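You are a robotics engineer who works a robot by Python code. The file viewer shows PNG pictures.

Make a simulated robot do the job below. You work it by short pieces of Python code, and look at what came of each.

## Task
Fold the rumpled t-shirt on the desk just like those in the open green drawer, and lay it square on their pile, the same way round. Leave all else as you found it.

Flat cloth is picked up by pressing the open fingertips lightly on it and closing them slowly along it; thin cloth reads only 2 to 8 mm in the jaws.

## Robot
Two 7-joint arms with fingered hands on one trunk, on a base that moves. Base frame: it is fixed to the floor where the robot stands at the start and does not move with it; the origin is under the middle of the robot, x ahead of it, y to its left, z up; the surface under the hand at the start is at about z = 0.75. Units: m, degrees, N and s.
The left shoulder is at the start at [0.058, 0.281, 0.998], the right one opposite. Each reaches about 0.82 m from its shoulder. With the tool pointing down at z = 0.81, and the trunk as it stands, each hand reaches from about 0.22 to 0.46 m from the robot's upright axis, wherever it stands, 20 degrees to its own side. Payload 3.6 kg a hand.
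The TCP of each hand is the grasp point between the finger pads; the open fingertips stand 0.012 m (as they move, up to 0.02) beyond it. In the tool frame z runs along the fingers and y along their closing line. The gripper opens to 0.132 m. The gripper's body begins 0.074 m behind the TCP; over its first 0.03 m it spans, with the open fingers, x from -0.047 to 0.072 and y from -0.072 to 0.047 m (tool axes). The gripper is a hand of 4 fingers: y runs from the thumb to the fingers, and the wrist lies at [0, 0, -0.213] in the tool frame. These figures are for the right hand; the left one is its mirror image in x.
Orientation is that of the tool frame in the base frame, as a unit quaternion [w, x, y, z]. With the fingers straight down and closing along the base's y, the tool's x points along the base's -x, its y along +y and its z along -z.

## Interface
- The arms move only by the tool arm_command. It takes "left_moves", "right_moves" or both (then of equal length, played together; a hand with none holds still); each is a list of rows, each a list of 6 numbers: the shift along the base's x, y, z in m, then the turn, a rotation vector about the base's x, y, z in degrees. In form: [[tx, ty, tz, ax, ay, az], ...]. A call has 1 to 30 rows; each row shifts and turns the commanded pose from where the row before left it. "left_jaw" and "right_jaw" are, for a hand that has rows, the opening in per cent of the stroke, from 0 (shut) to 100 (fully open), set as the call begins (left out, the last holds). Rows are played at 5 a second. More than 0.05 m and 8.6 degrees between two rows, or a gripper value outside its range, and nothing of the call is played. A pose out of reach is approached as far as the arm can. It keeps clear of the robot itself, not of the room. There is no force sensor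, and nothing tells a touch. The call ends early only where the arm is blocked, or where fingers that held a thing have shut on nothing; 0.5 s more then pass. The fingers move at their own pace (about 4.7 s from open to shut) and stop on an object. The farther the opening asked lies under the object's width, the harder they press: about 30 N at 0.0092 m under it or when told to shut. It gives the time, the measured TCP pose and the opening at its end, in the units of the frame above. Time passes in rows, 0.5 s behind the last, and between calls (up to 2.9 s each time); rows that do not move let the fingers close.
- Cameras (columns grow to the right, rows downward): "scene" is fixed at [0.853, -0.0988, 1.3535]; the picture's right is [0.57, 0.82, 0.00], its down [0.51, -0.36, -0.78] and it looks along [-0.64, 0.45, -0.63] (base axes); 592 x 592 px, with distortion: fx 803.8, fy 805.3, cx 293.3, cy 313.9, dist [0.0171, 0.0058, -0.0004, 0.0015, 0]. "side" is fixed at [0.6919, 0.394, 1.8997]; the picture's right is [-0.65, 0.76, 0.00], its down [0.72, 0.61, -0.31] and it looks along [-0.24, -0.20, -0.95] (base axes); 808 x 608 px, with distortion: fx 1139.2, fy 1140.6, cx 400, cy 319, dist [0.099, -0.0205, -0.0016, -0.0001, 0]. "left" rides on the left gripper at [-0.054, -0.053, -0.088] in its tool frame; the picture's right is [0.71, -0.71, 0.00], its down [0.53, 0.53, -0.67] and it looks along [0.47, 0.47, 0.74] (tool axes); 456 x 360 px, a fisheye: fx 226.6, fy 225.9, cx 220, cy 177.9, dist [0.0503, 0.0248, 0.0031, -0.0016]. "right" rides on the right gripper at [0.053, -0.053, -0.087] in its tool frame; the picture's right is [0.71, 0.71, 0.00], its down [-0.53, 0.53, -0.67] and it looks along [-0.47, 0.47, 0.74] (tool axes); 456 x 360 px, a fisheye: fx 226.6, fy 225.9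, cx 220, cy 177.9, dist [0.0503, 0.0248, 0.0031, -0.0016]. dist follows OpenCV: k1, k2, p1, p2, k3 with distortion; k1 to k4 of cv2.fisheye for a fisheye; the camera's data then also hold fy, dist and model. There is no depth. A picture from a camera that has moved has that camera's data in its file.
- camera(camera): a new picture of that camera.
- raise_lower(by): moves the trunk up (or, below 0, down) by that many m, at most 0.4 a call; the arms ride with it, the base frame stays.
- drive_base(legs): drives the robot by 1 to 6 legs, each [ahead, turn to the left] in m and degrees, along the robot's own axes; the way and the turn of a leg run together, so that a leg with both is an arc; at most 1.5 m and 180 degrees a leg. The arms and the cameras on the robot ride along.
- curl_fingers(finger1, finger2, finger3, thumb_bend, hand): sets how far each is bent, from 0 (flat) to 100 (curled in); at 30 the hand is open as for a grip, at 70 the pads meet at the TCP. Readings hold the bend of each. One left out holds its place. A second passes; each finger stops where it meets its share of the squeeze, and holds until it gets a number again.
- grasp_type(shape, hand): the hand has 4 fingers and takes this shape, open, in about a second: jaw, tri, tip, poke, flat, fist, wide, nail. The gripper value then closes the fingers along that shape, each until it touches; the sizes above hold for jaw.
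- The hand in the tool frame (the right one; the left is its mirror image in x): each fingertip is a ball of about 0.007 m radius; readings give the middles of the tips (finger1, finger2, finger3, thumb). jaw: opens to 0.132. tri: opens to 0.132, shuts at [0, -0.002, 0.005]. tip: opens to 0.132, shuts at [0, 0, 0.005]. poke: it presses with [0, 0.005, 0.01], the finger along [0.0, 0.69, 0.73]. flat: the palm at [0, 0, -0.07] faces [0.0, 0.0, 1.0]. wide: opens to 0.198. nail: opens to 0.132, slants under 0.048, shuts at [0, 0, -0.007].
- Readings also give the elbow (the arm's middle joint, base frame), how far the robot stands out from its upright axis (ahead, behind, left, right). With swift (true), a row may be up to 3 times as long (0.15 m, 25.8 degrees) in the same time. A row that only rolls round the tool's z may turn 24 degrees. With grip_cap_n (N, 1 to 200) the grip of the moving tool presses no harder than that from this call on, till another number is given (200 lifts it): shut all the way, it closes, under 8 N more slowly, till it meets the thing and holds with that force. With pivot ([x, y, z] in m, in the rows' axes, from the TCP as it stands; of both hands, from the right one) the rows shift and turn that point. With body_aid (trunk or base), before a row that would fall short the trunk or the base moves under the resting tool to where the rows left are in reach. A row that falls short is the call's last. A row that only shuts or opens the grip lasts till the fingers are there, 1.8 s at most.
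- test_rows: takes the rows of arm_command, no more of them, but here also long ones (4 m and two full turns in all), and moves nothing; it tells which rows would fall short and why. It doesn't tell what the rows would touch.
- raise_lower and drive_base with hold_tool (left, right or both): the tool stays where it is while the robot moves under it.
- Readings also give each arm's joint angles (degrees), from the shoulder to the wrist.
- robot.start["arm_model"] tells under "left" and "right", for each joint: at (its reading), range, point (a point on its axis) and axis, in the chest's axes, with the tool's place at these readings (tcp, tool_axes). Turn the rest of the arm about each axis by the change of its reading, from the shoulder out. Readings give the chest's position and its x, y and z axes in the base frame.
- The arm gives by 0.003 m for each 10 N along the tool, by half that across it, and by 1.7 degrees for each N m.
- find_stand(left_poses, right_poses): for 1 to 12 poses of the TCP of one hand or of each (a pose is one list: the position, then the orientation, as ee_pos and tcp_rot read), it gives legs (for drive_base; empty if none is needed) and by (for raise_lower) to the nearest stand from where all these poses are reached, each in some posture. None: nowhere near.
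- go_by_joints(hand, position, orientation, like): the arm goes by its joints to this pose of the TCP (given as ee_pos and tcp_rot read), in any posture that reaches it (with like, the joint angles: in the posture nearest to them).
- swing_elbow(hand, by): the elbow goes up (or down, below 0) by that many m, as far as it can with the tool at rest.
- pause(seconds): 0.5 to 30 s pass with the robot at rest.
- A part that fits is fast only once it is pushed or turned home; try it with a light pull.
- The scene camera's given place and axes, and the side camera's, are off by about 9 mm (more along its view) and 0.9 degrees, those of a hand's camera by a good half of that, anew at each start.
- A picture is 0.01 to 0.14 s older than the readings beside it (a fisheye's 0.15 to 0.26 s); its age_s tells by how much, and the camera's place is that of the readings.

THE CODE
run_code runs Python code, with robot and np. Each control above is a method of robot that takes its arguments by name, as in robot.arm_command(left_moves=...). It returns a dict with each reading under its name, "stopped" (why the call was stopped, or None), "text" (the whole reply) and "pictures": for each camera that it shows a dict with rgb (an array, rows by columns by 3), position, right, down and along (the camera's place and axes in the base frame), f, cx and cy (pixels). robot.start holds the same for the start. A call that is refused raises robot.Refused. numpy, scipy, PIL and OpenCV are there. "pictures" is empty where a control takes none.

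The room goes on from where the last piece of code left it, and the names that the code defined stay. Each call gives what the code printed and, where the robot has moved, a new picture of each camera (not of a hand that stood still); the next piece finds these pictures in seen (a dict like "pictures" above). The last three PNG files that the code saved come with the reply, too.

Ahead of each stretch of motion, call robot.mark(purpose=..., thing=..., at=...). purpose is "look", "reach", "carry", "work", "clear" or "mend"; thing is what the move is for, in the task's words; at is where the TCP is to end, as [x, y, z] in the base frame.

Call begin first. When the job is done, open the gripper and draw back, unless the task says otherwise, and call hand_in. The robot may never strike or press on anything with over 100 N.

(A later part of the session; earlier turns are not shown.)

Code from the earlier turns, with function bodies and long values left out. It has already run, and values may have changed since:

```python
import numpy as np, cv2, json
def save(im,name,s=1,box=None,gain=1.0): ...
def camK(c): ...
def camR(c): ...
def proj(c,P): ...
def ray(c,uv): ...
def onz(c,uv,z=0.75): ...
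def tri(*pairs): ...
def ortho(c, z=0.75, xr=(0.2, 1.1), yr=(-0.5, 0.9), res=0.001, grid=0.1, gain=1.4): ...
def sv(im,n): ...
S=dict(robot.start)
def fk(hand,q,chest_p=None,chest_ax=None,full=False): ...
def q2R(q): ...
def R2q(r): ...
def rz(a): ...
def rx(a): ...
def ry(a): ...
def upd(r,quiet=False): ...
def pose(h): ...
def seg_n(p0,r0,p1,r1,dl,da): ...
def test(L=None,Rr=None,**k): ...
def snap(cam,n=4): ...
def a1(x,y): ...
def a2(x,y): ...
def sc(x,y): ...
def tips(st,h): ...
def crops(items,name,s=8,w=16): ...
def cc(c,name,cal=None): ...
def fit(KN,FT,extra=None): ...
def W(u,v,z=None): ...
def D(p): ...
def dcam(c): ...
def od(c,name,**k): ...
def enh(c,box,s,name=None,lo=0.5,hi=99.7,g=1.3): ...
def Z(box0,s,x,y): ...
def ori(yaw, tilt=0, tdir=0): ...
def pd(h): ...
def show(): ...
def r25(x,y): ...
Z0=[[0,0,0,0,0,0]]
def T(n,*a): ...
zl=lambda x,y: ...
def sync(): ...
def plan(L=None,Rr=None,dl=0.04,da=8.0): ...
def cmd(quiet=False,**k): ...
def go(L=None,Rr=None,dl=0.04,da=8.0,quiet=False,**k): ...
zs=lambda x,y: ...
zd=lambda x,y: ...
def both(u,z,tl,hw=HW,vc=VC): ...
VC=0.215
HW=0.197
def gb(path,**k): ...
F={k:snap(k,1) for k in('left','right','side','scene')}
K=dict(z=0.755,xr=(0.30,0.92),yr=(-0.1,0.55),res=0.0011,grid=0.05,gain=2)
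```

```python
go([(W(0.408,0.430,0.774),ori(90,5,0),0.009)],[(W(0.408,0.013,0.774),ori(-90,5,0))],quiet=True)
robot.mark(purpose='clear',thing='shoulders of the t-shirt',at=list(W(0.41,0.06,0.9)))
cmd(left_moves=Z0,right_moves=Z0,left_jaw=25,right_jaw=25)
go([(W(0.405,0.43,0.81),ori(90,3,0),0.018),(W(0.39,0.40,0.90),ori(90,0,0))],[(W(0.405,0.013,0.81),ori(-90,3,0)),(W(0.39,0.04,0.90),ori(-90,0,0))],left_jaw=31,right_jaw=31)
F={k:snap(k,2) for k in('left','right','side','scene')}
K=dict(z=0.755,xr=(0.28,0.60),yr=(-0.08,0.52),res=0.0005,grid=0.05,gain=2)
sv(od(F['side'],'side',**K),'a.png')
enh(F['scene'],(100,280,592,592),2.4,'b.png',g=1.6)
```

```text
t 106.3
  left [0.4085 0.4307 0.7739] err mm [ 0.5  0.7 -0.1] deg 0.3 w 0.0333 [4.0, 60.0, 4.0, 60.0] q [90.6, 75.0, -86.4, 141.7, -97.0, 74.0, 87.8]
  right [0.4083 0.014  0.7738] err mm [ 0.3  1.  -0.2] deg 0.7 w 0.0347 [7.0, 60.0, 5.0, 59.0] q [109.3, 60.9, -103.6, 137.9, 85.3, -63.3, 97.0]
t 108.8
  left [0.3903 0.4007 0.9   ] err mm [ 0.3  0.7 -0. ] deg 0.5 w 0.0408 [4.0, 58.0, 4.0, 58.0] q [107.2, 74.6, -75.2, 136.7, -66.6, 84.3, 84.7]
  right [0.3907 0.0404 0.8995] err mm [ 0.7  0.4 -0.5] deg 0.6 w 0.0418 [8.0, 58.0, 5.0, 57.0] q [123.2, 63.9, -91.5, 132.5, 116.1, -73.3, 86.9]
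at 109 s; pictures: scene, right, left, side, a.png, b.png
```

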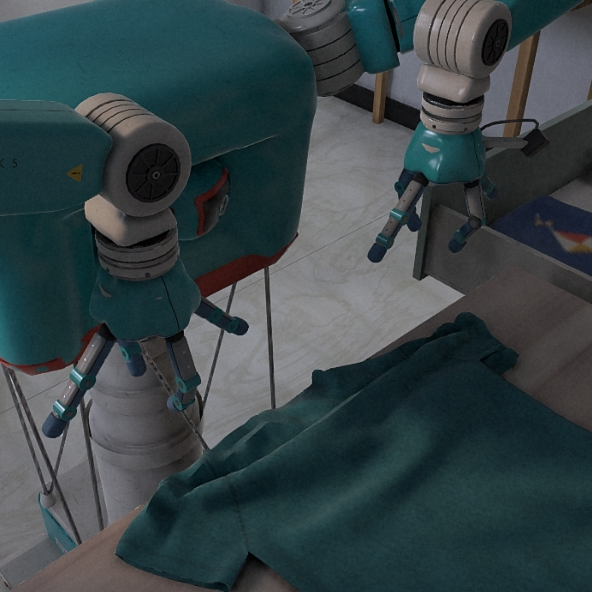

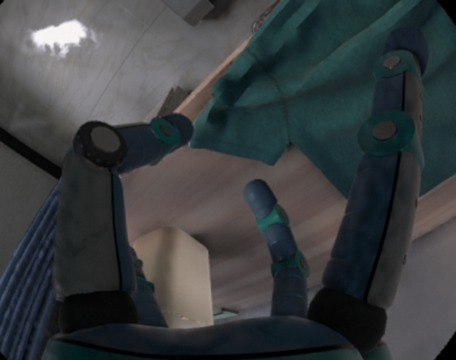

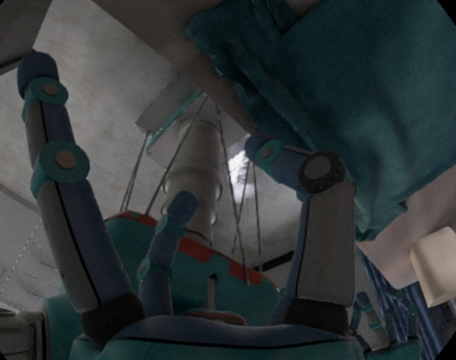

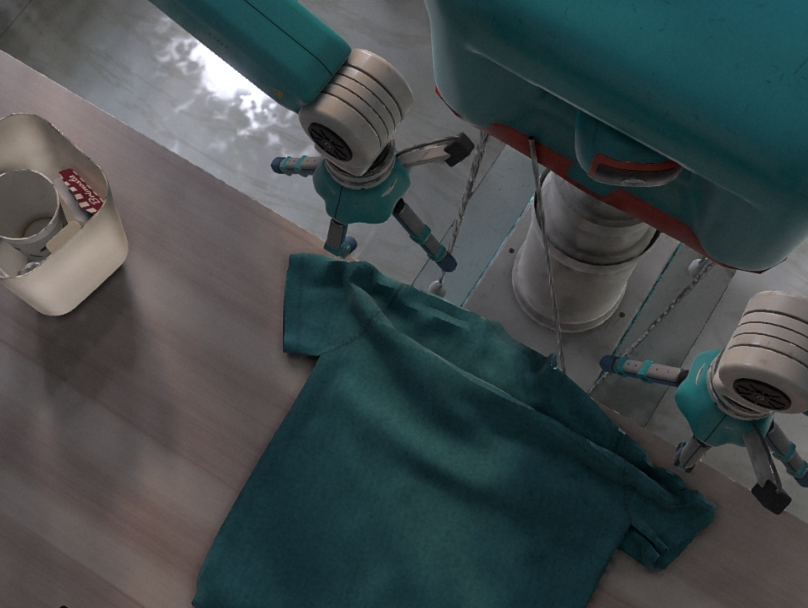

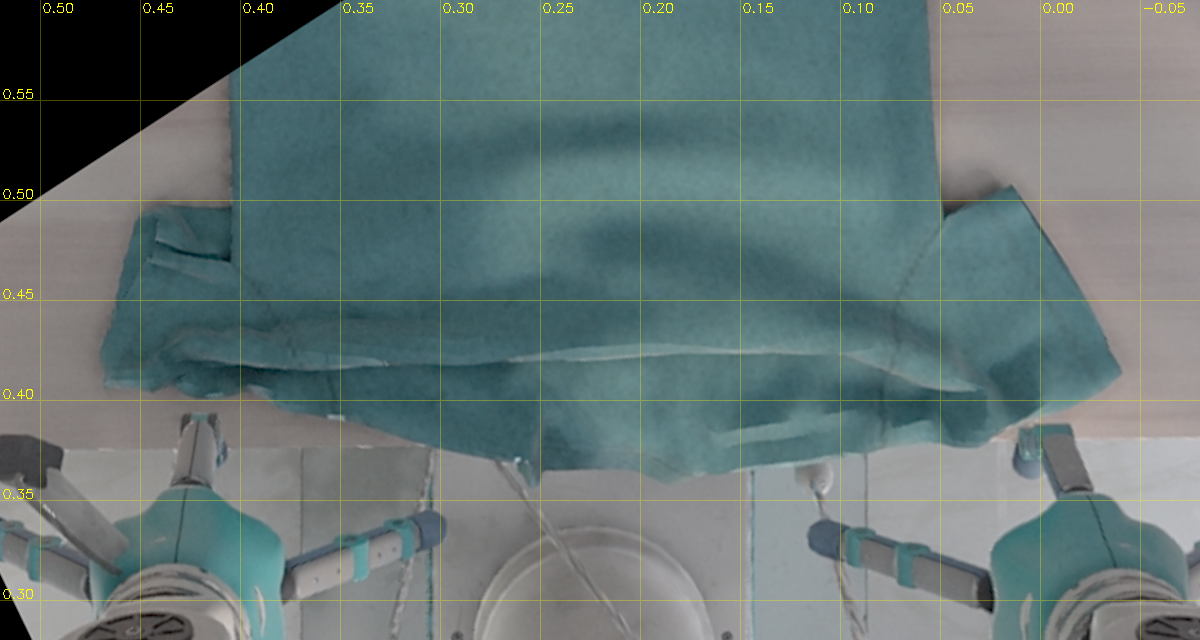

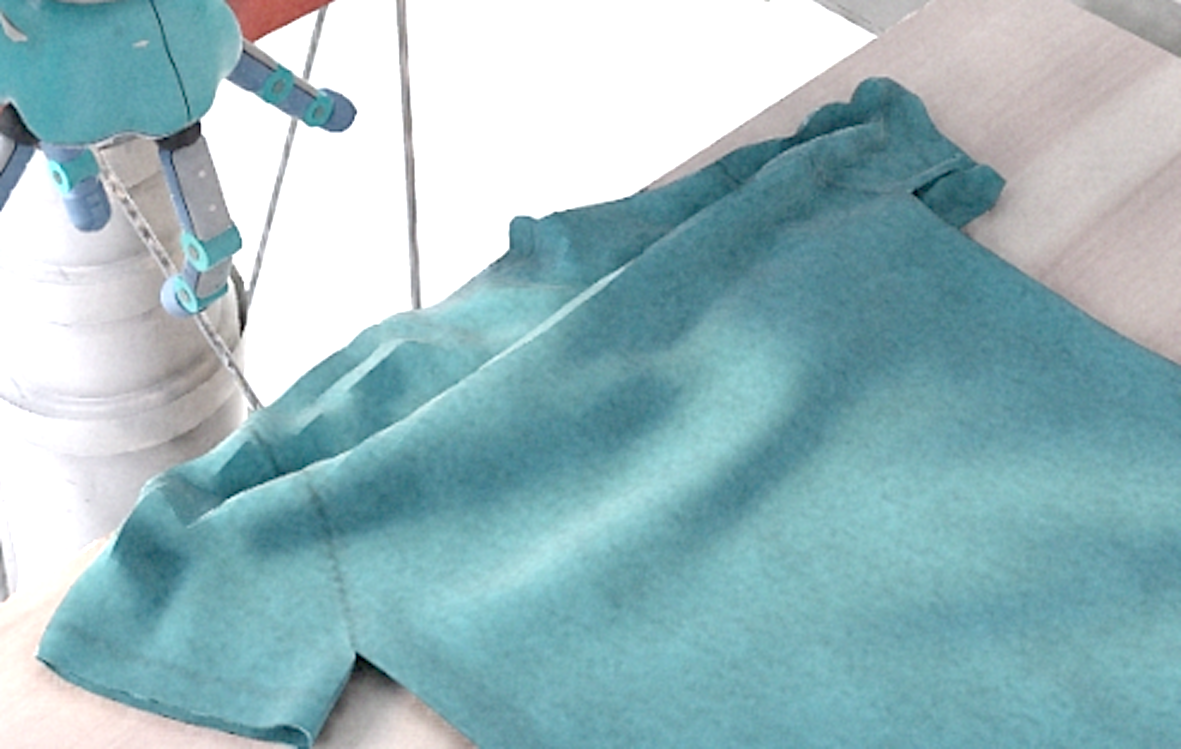

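```python
f={k:cc(F[k],k) for k in F}
zs=lambda x,y:(f['scene'],Z((100,280),2.4,x,y))
T('ridge seam R',zs(308,477),(f['side'],(381,316)));T('collar L',zs(520,220),(f['side'],(553,355)));T('R armpit',zs(356,653),(f['side'],(318,357)));T('L armpit',zs(913,195),(f['side'],(631,525)))
oR=ori(-78);oL=ori(76)
gR=W(0.385,0.098,0.765);gL=W(0.387,0.322,0.765)
up=np.array([0,0,1.])
t=test([(gL+0.05*up,oL),(gL,oL),(W(0.345,0.326,0.78),oL)],[(gR+0.05*up,oR),(gR,oR),(W(0.345,0.094,0.78),oR)])
if t.startswith('every'):
    robot.mark(purpose='reach',thing='shoulders of the t-shirt',at=list(gR))
    go([(gL+0.04*up,oL)],[(gR+0.04*up,oR)],dl=0.03,left_jaw=26,right_jaw=26);show()
    H={k:snap(k,1) for k in('right','left')}
    K=dict(z=0.76,xr=(0.32,0.48),res=0.0003,grid=0.02,gain=2.2)
    sv(np.hstack([od(H['left'],'left',yr=(0.24,0.42),**K),od(H['right'],'right',yr=(0.0,0.18),**K)]),'a.png')
```

```text
ridge seam R [0.425 0.083 0.775] [0.0004 0.0004]
collar L [0.365 0.255 0.766] [0.002 0.002]
R armpit [0.493 0.049 0.763] [0.0013 0.0013]
L armpit [0.474 0.405 0.764] [0.0023 0.0023]
every row is in reach
left fingertips at the last pose, as now bent (base frame): [[0.305, 0.47, 0.79], [0.268, 0.376, 0.775], [0.285, 0.278, 0.791], [0.322, 0.371, 0.774]]
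right fingertips at the last pose, as now bent (base frame): [[0.296, 0.231, 0.787], [0.354, 0.154, 0.775], [0.362, 0.054, 0.788], [0.303, 0.135, 0.774]]
t 110.4
  left [0.3876 0.3229 0.8054] err mm [0.6 0.9 0.4] deg 0.5 w 0.0347 [6.0, 60.0, 6.0, 59.0] q [100.8, 53.1, -83.6, 134.2, -84.2, 76.8, 87.4]
  right [0.3858 0.0985 0.8036] err mm [ 0.8  0.5 -1.4] deg 0.5 w 0.0337 [9.0, 60.0, 10.0, 60.0] q [115.4, 45.9, -97.3, 130.4, 99.9, -63.9, 90.1]
left [0.3876 0.3229 0.8054] w 0.0347 [6.0, 60.0, 6.0, 59.0] [[0.411, 0.415, 0.812], [0.364, 0.329, 0.801], [0.364, 0.231, 0.814], [0.411, 0.317, 0.8]]
right [0.3858 0.0985 0.8036] w 0.0337 [9.0, 60.0, 10.0, 60.0] [[0.366, 0.189, 0.811], [0.41, 0.103, 0.799], [0.405, 0.01, 0.809], [0.362, 0.093, 0.797]]
at 110 s; pictures: scene, right, left, side, a.png
```

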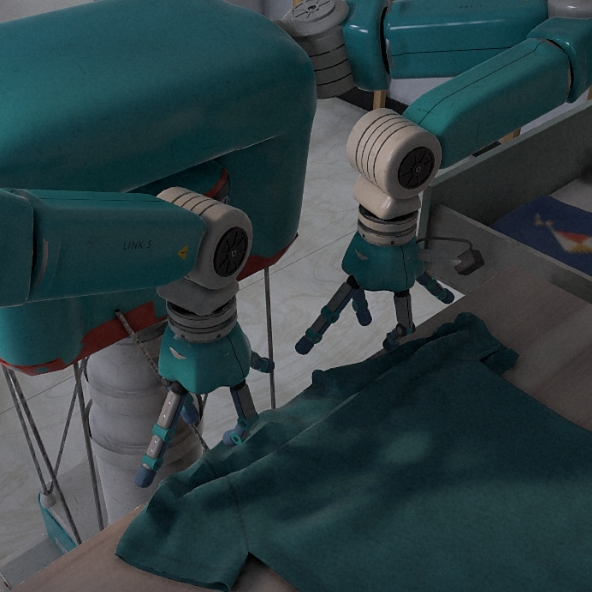

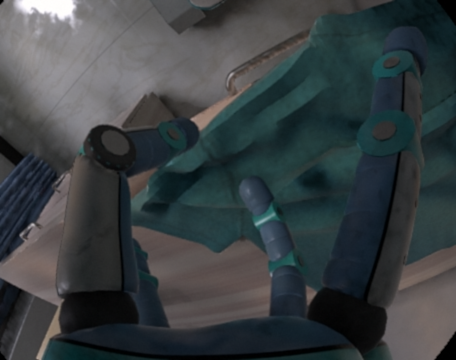

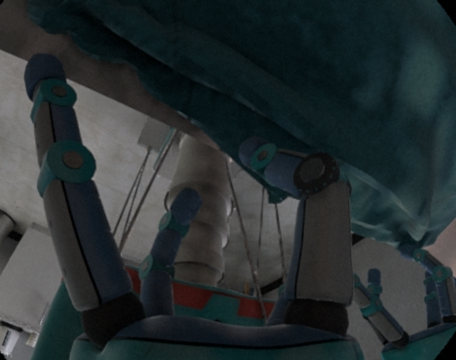

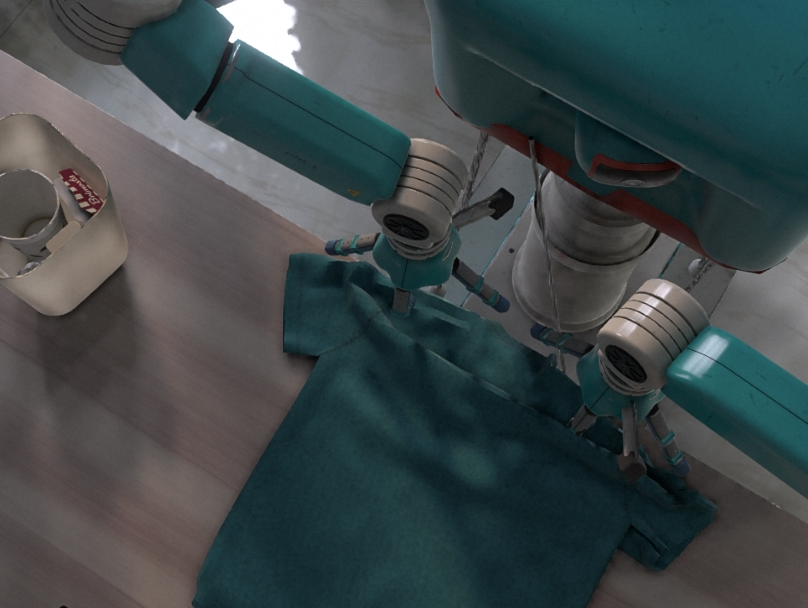

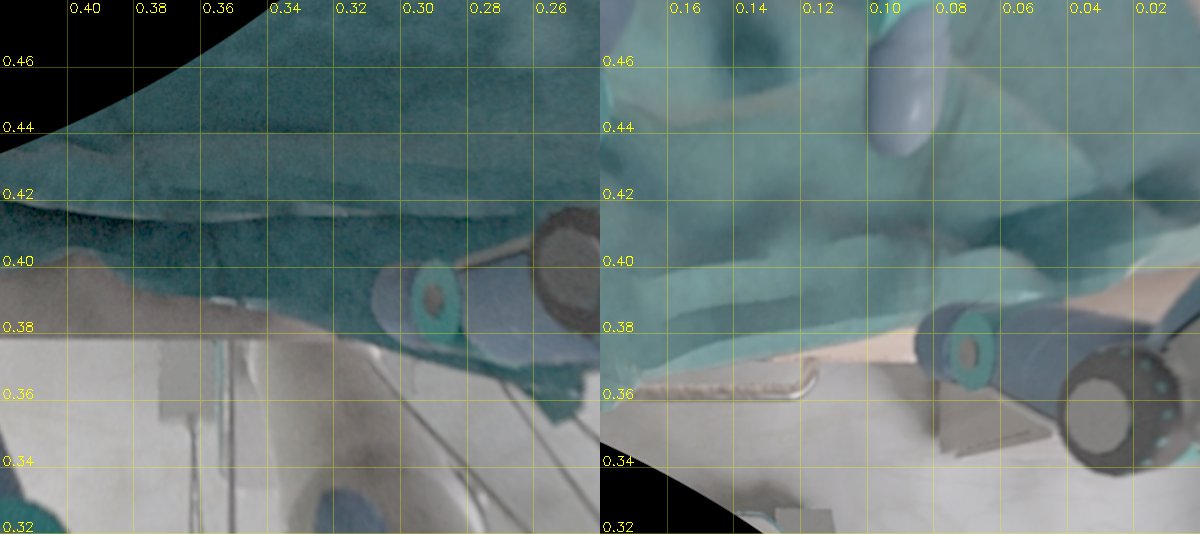

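```python
gR=W(0.387,0.098,0.7645);gL=W(0.384,0.318,0.7645)
go([(gL+0.014*up,oL,0.015),(gL,oL,0.0071)],[(gR+0.014*up,oR),(gR,oR)],left_jaw=20,right_jaw=22)
H1={k:snap(k,1) for k in('right','left')}
robot.mark(purpose='work',thing='shoulders of the t-shirt: pull the ridge out',at=list(W(0.35,0.095,0.78)))
cmd(left_moves=Z0*2,right_moves=Z0*2,left_jaw=0,right_jaw=0)
H2={k:snap(k,1) for k in('right','left')}
bx=(110,60,350,260)
sv(np.vstack([np.hstack([enh(H1[k],bx,2.6),enh(H2[k],bx,2.6)]) for k in('left','right')]),'a.png')
```

```text
t 111.6
  left [0.3845 0.3187 0.7658] err mm [0.5 0.7 1.3] deg 0.5 w 0.0258 [6.0, 63.0, 9.0, 62.0] q [96.6, 49.9, -87.3, 133.8, -91.8, 74.9, 90.0]
  right [0.388  0.0987 0.7648] err mm [1.  0.7 0.3] deg 0.6 w 0.0289 [5.0, 63.0, 6.0, 62.0] q [111.9, 42.8, -101.5, 129.5, 92.8, -60.9, 92.9]
t 113.9
  left [0.3844 0.3183 0.768 ] err mm [0.4 0.3 3.5] deg 0.5 w 0.0 [17.0, 68.0, 18.0, 70.0] q [96.8, 50.0, -87.1, 133.8, -91.3, 75.0, 89.8]
  right [0.388  0.0986 0.7656] err mm [1.  0.6 1.1] deg 0.7 w 0.0 [19.0, 69.0, 20.0, 70.0] q [111.9, 42.8, -101.4, 129.5, 92.8, -60.9, 92.8]
at 114 s; pictures: scene, right, left, side, a.png
```

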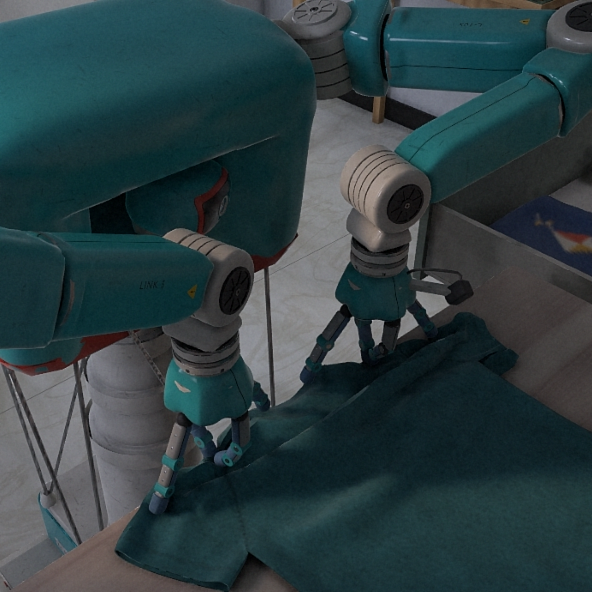

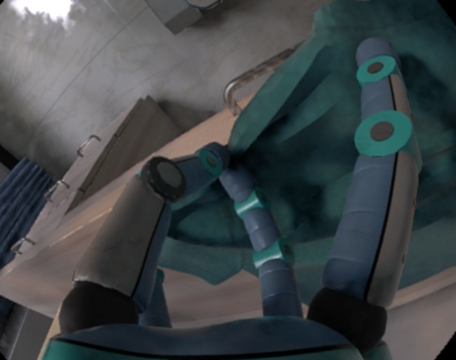

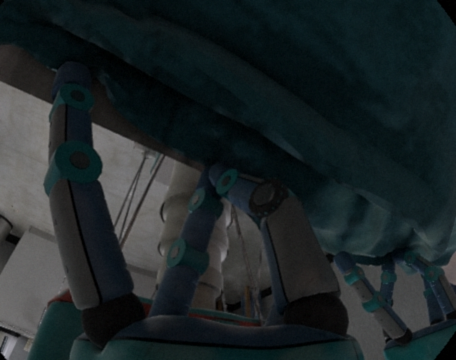

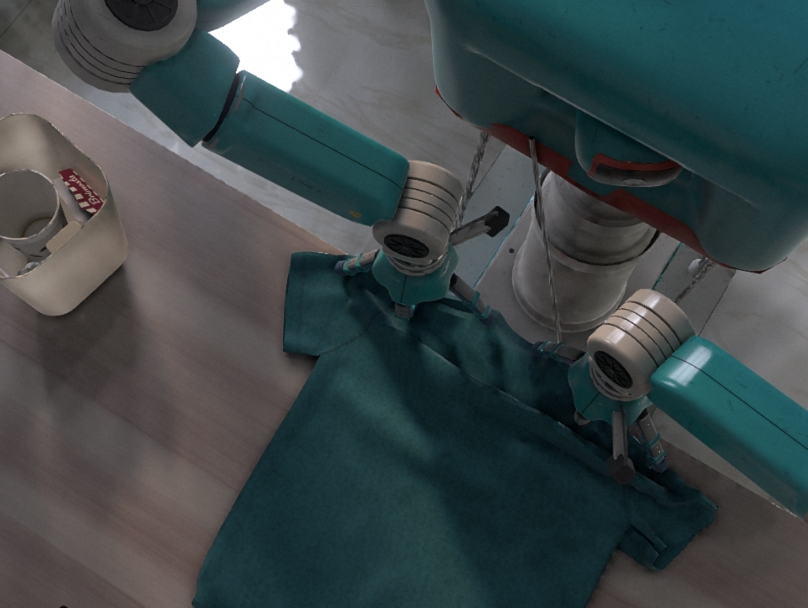

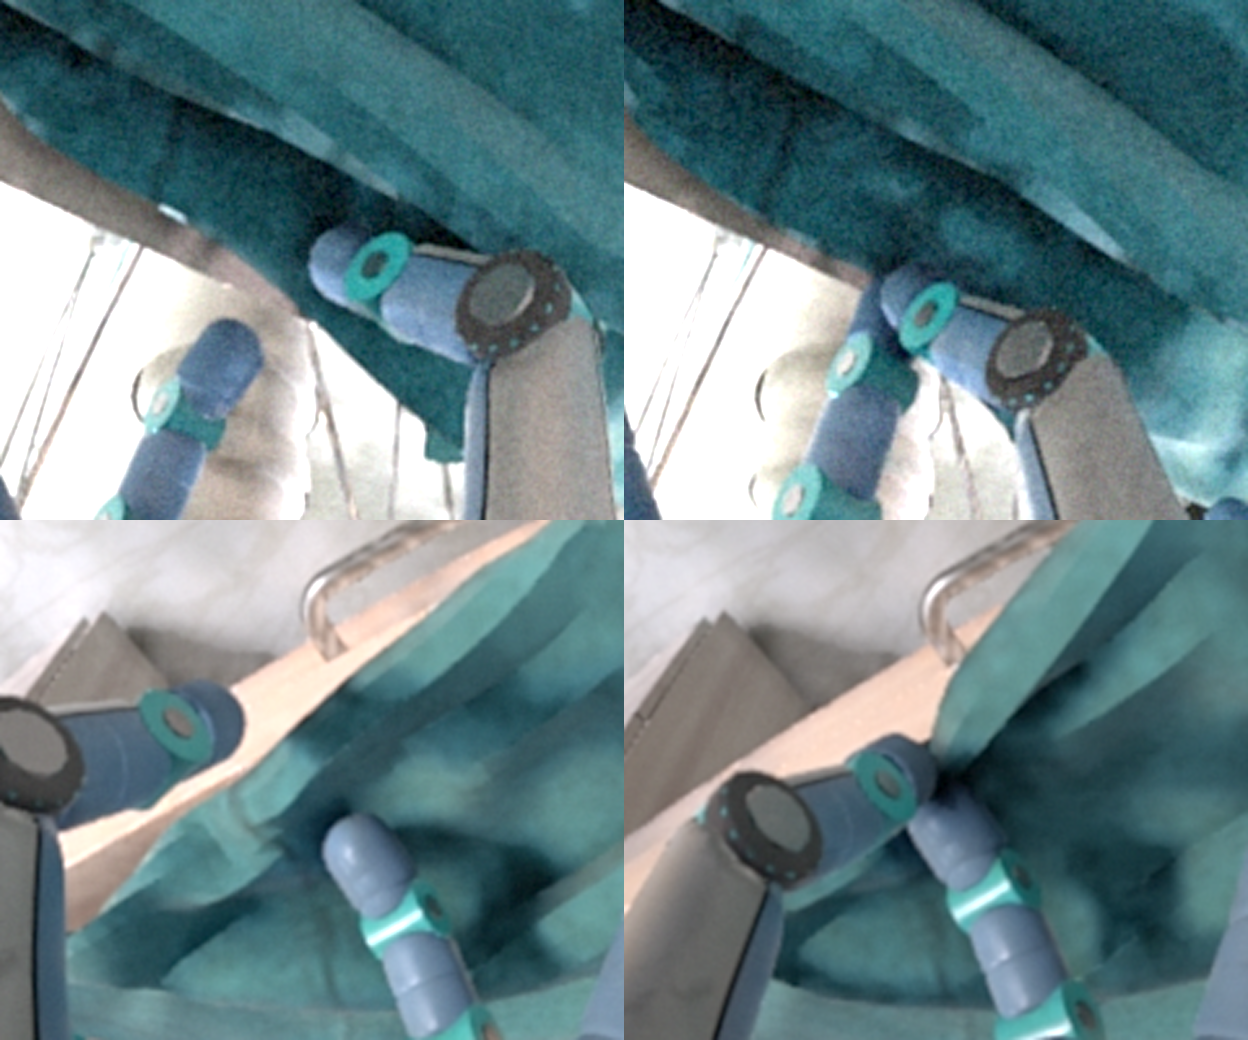

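```python
go([(W(0.380,0.319,0.775),oL,0.012),(W(0.364,0.321,0.782),oL,0.009)],[(W(0.383,0.097,0.775),oR),(W(0.367,0.096,0.782),oR)])
H2={k:snap(k,2) for k in('right','left','scene')}
bx=(110,60,350,260)
sv(np.hstack([enh(H2[k],bx,2.6) for k in('left','right')]),'a.png');enh(H2['scene'],(100,280,592,592),2.4,'b.png',g=1.6)
```

```text
t 115.4
  left [0.3646 0.3217 0.7819] err mm [ 0.6  0.7 -0.1] deg 0.5 w 0.0 [13.0, 68.0, 17.0, 70.0] q [99.1, 50.8, -86.2, 138.1, -89.4, 75.2, 93.7]
  right [0.3681 0.0964 0.7816] err mm [ 1.1  0.4 -0.4] deg 0.5 w 0.0 [27.0, 69.0, 19.0, 70.0] q [114.1, 43.9, -99.5, 133.8, 94.6, -61.7, 96.0]
at 116 s; pictures: scene, right, left, side, a.png, b.png
```

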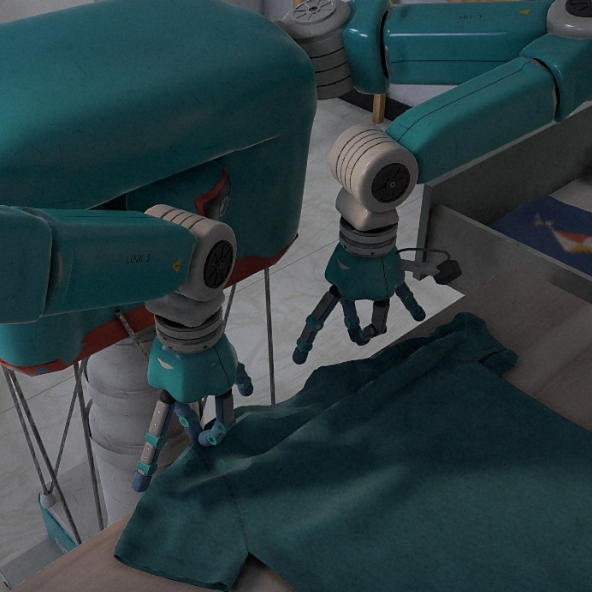

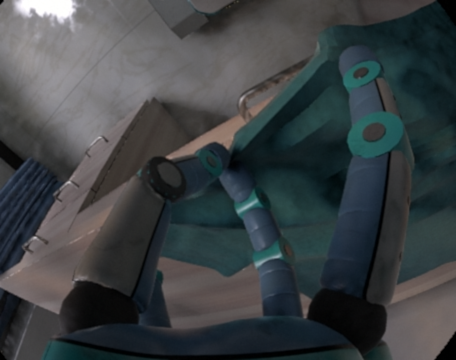

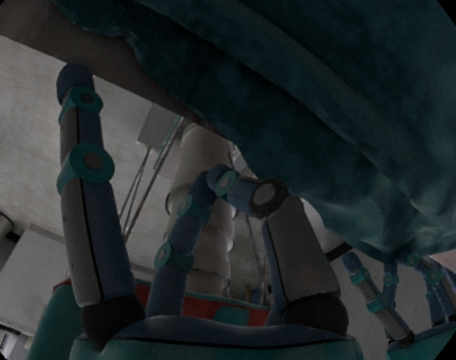

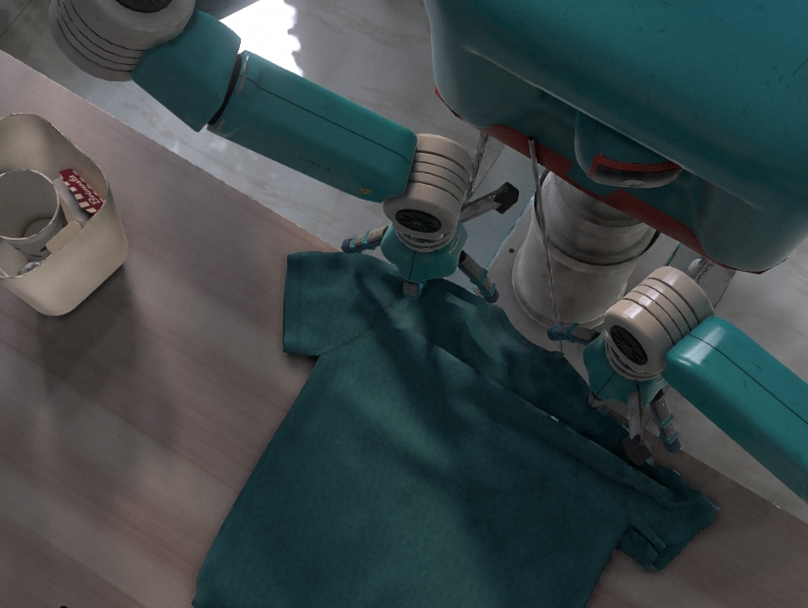

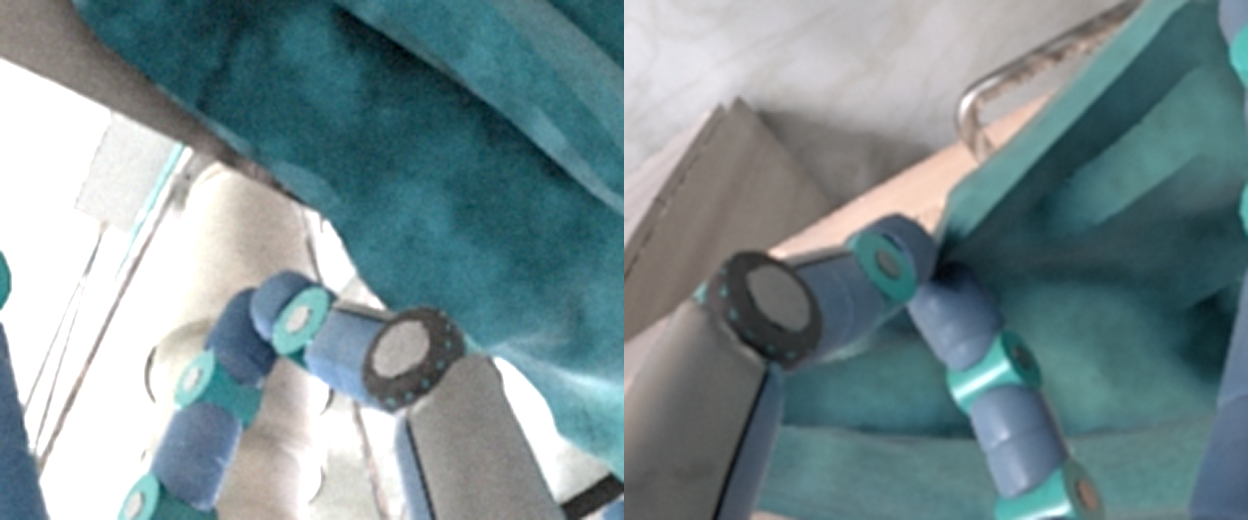

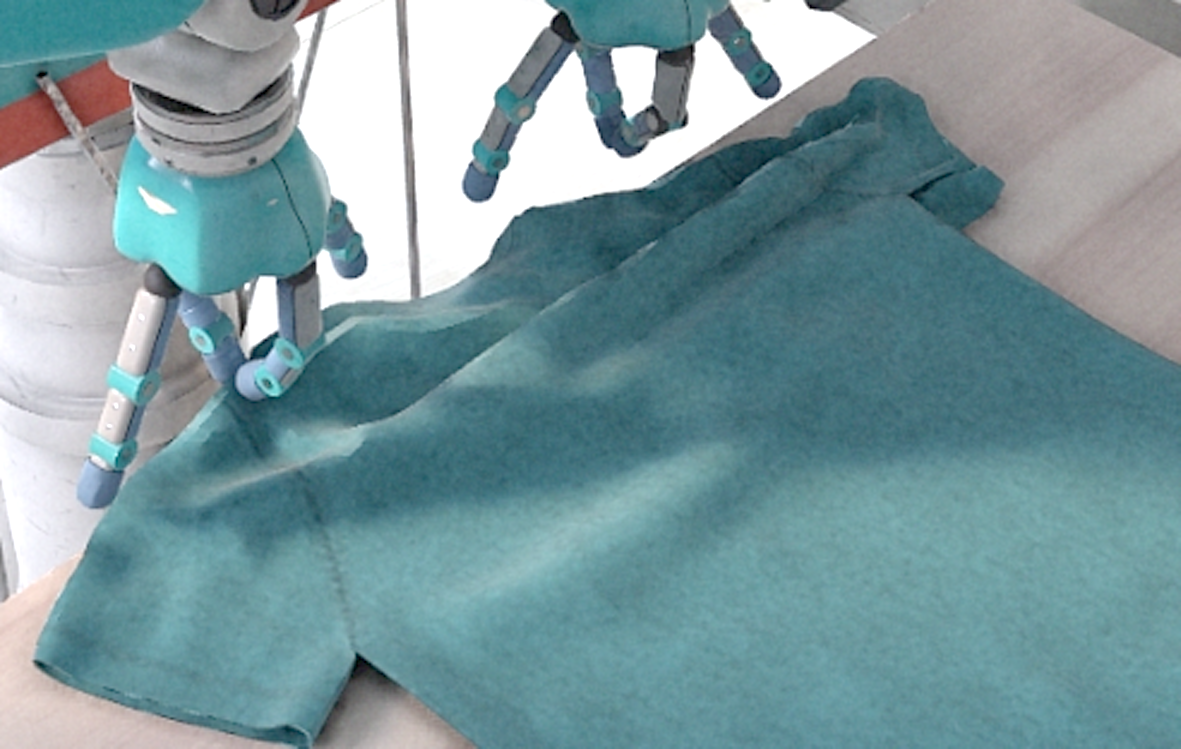

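```python
oL=ori(-10)
gL=W(0.396,0.335,0.7645)
LW=[(W(0.385,0.33,0.805),ori(30)),(gL+0.025*up,oL,0.02),(gL+0.012*up,oL,0.02),(gL,oL,0.0061)]
t=test(LW)
if t.startswith('every'):
    robot.mark(purpose='mend',thing='left shoulder of the t-shirt',at=list(gL))
    go(LW,left_jaw=31,da=8.4)
    H1=snap('left',2)
    cmd(left_moves=Z0*2,left_jaw=0)
    H2=snap('left',2)
    sv(np.hstack([enh(H1,bx,2.6),enh(H2,bx,2.6)]),'a.png');show()
```

```text
every row is in reach
left fingertips at the last pose, as now bent (base frame): [[0.426, 0.387, 0.762], [0.344, 0.397, 0.758], [0.266, 0.392, 0.762], [0.344, 0.388, 0.761]]
t 119.0
  left [0.3966 0.3357 0.7659] err mm [0.6 0.7 1.4] deg 0.5 w 0.0428 [6.0, 58.0, 6.0, 57.0] q [94.7, 53.6, -85.7, 133.4, -91.3, 76.3, -0.2]
t 121.8
  left [0.3966 0.335  0.7669] err mm [ 0.6 -0.   2.4] deg 0.5 w 0.0 [19.0, 70.0, 18.0, 70.0] q [94.7, 53.7, -85.6, 133.4, -91.2, 76.2, -0.3]
left [0.3966 0.335  0.7669] w 0.0 [19.0, 70.0, 18.0, 70.0] [[0.48, 0.321, 0.768], [0.398, 0.341, 0.761], [0.313, 0.35, 0.768], [0.396, 0.329, 0.762]]
right [0.368  0.0963 0.7813] w 0.0 [27.0, 69.0, 18.0, 70.0] [[0.352, 0.17, 0.778], [0.376, 0.097, 0.776], [0.385, 0.015, 0.78], [0.364, 0.097, 0.775]]
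at 122 s; pictures: scene, left, side, a.png
```

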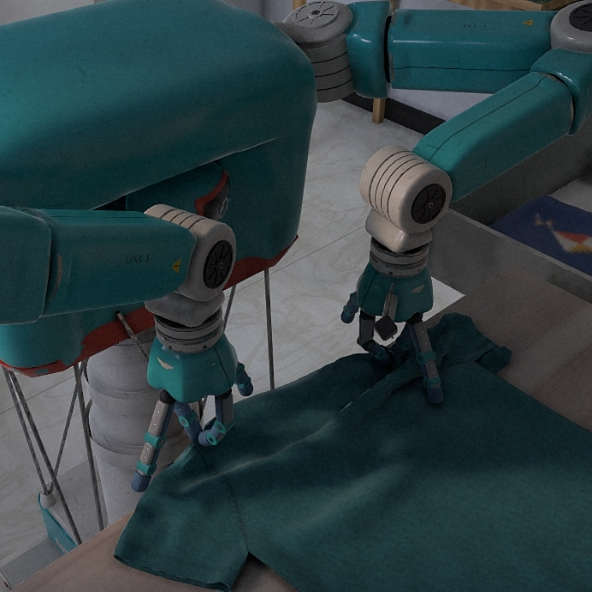

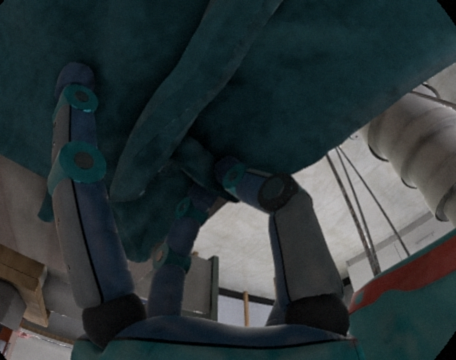

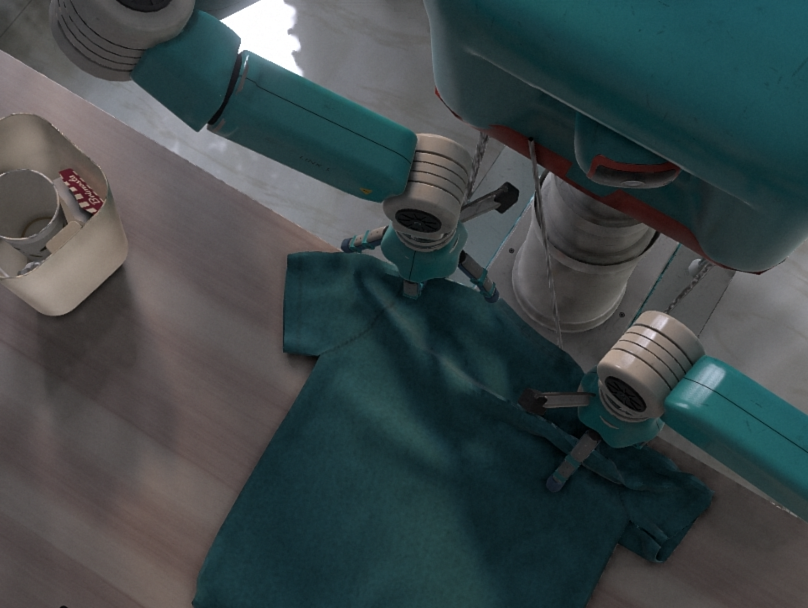

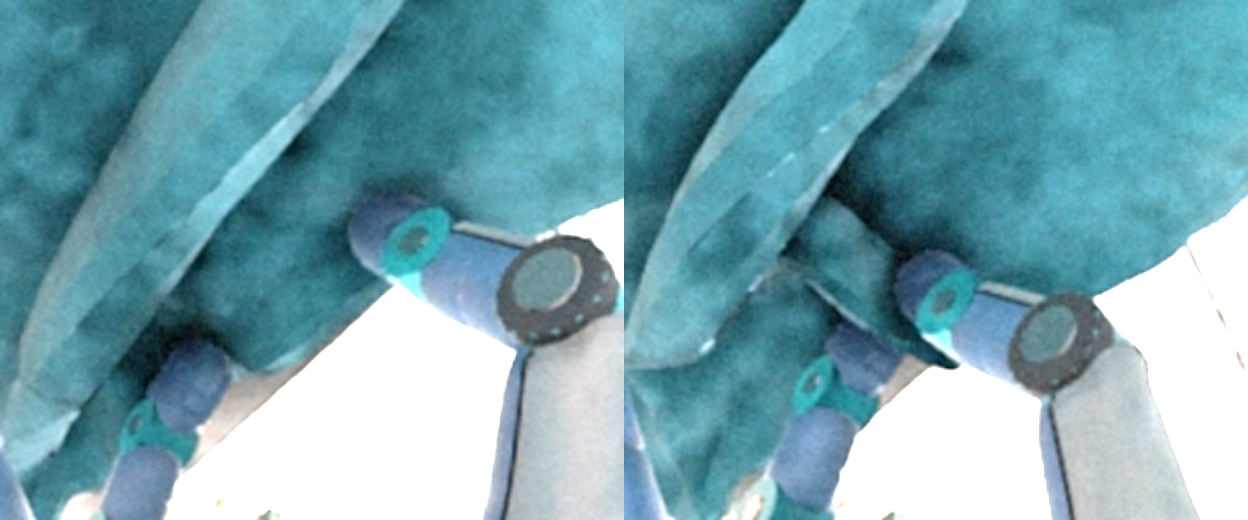

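```python
LW=[(W(0.392,0.334,0.785),oL,0.011),(W(0.352,0.332,0.787),oL,0.011)]
RW=[(W(0.365,0.096,0.784),oR),(W(0.352,0.098,0.783),oR)]
t=test(LW,RW)
if t.startswith('every'):
    robot.mark(purpose='work',thing='shoulders of the t-shirt: pull the ridge out',at=list(LW[-1][0]))
    go(LW,RW)
    F={k:snap(k,2) for k in('left','right','side','scene')}
    K=dict(z=0.76,xr=(0.28,0.60),yr=(-0.08,0.52),res=0.0005,grid=0.05,gain=2)
    sv(od(F['side'],'side',**K),'a.png')
    enh(F['scene'],(100,280,592,592),2.4,'b.png',g=1.6)
```

```text
every row is in reach
left fingertips at the last pose, as now bent (base frame): [[0.382, 0.378, 0.784], [0.301, 0.387, 0.781], [0.222, 0.383, 0.785], [0.3, 0.374, 0.782]]
right fingertips at the last pose, as now bent (base frame): [[0.308, 0.22, 0.779], [0.342, 0.152, 0.777], [0.364, 0.071, 0.781], [0.331, 0.147, 0.776]]
t 123.8
  left [0.3525 0.333  0.7868] err mm [ 0.5  1.  -0.2] deg 0.4 w 0.0 [27.0, 70.0, 28.0, 70.0] q [97.7, 52.7, -84.2, 141.5, -89.3, 76.9, 9.3]
  right [0.3527 0.0982 0.7822] err mm [ 0.7  0.2 -0.8] deg 0.5 w 0.0 [27.0, 69.0, 18.0, 70.0] q [114.5, 42.8, -99.0, 136.1, 93.6, -61.5, 99.7]
at 124 s; pictures: scene, right, left, side, a.png, b.png
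```

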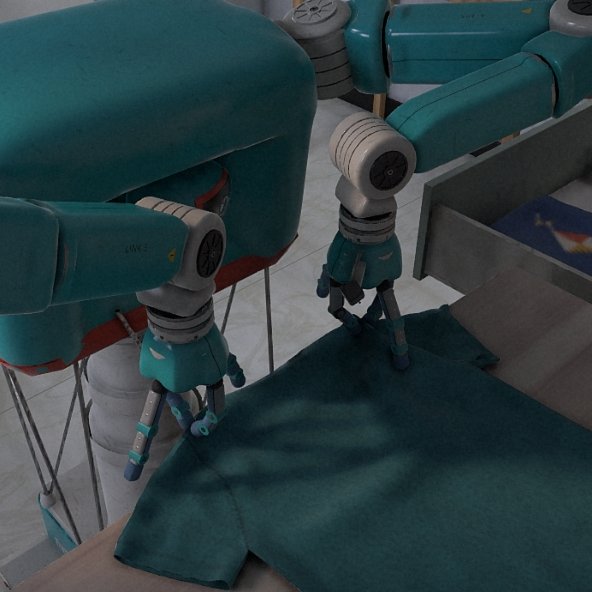

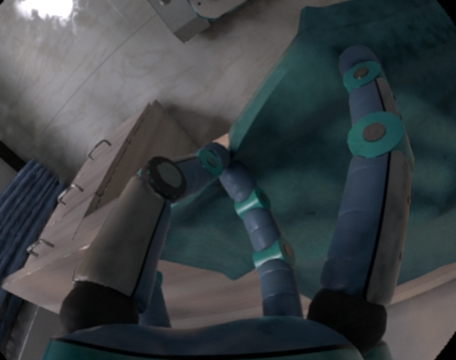

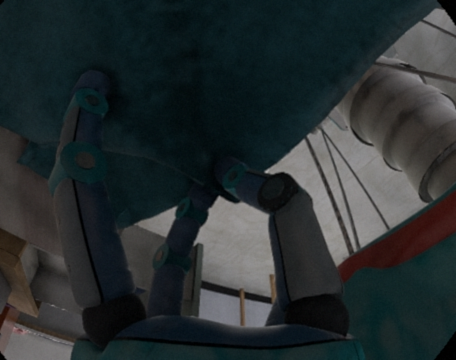

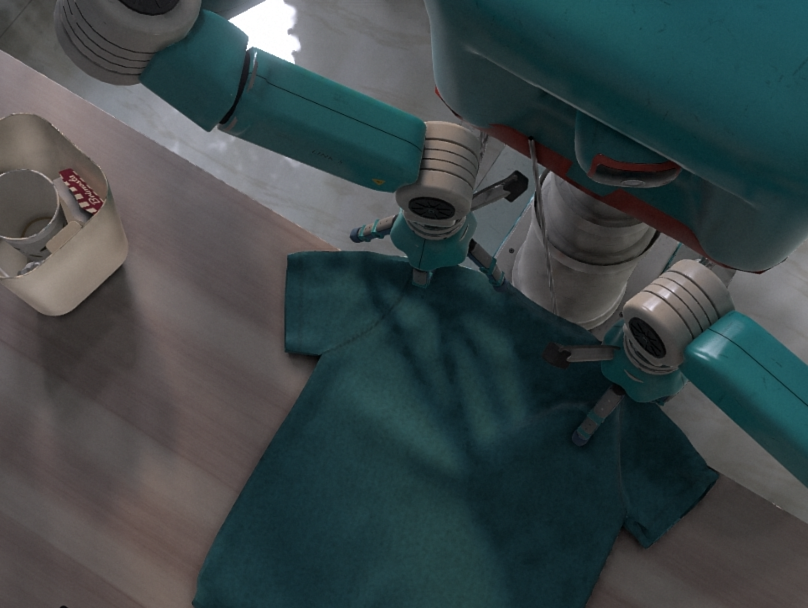

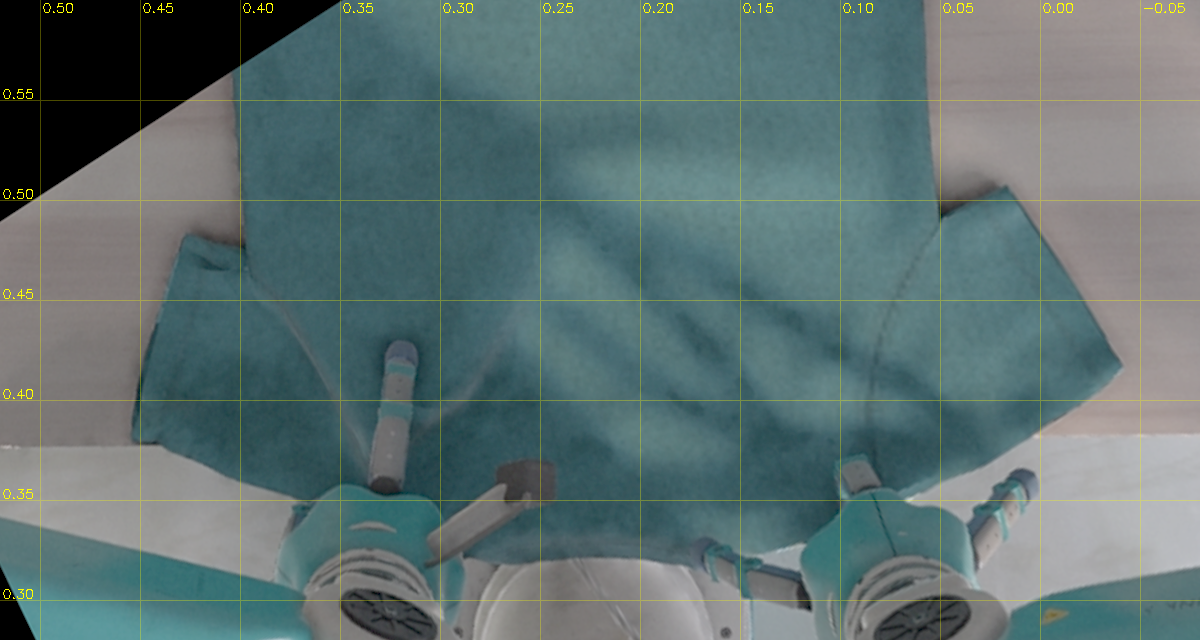

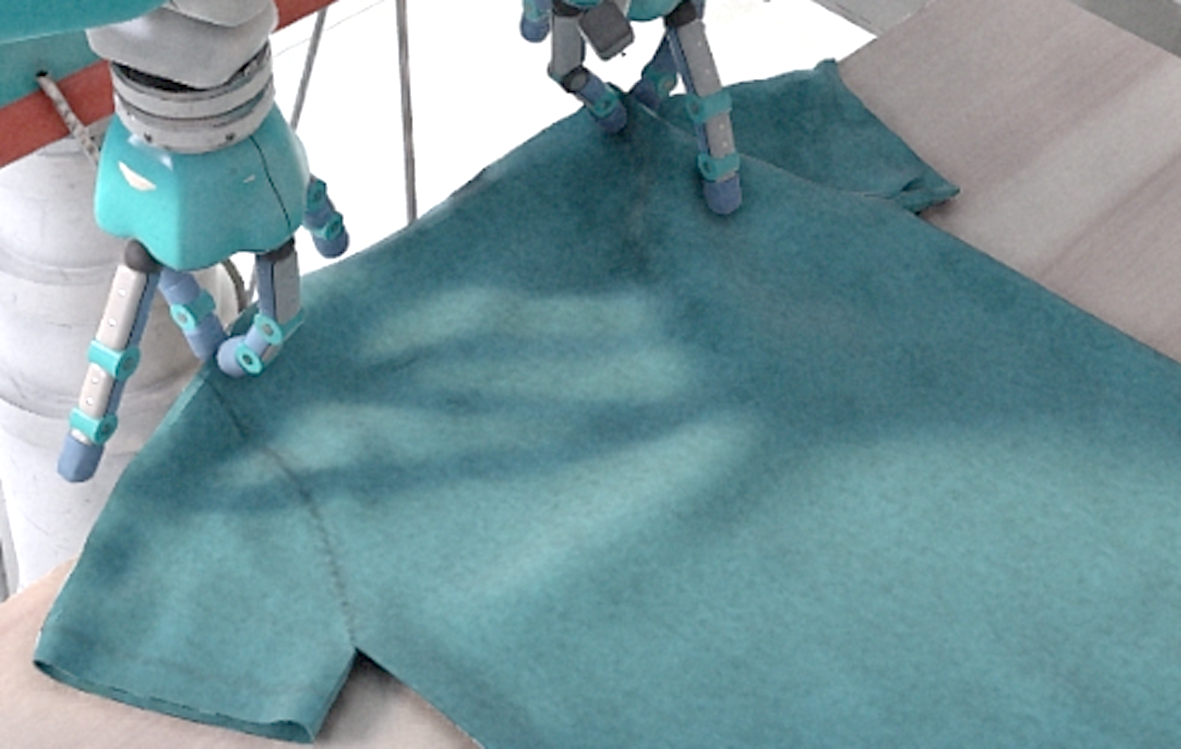

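```python
f={k:cc(F[k],k) for k in F}
print(S['robot x, y, heading'],D([S['robot x, y, heading'][0],S['robot x, y, heading'][1],0]))
T('lens',(f['scene'],(223,206)),(f['side'],(632,183)));T('cable top',(f['scene'],(118,312)),(f['side'],(531,139)));T('chest corner',(f['scene'],(297,235)),(f['side'],(755,270)))
go([(W(0.352,0.338,0.774),oL,0.007)],[(W(0.352,0.098,0.772),oR)],quiet=True)
robot.mark(purpose='clear',thing='shoulders of the t-shirt',at=list(W(0.38,0.08,0.84)))
cmd(left_moves=Z0,right_moves=Z0,left_jaw=25,right_jaw=25,quiet=True)
LW=[(W(0.355,0.34,0.81),oL,0.02),(W(0.42,0.37,0.92),ori(-10)),(W(0.52,0.39,1.0),ori(-10))]
RW=[(W(0.355,0.096,0.81),oR),(W(0.42,0.06,0.92),ori(-50)),(W(0.52,0.04,1.0),ori(-10))]
robot.mark(purpose='reach',thing='hem corners of the t-shirt',at=list(RW[-1][0]))
go(LW,RW,left_jaw=31,right_jaw=31)
F={k:snap(k,3) for k in('left','right','side','scene')}
K=dict(z=0.755,xr=(0.28,0.90),yr=(-0.08,0.52),res=0.001,grid=0.05,gain=2)
sv(np.hstack([od(F['side'],'side',**K),od(F['right'],'right',**K)]),'a.png')
enh(F['scene'],(100,280,592,592),2.4,'b.png',g=1.6)
```

```text
[0.0392, 0.2053, 7.9] [0.06842574 0.19749088 0.        ]
lens [0.232 0.238 0.923] [0.0014 0.0014]
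cable top [0.19  0.119 0.818] [0.0018 0.0018]
chest corner [0.193 0.384 0.807] [0.0038 0.0038]
t 129.3
  left [0.52   0.3907 1.0003] err mm [-0.   0.7  0.3] deg 0.5 w 0.0411 [6.0, 58.0, 6.0, 57.0] q [111.7, 62.3, -71.5, 98.7, -64.8, 101.8, -35.5]
  right [0.521  0.0395 0.9987] err mm [ 1.  -0.5 -1.3] deg 0.8 w 0.0411 [5.0, 57.0, 5.0, 57.0] q [117.7, 56.0, -78.7, 94.9, 118.2, -96.9, -15.2]
at 129 s; pictures: scene, right, left, side, a.png, b.png
```

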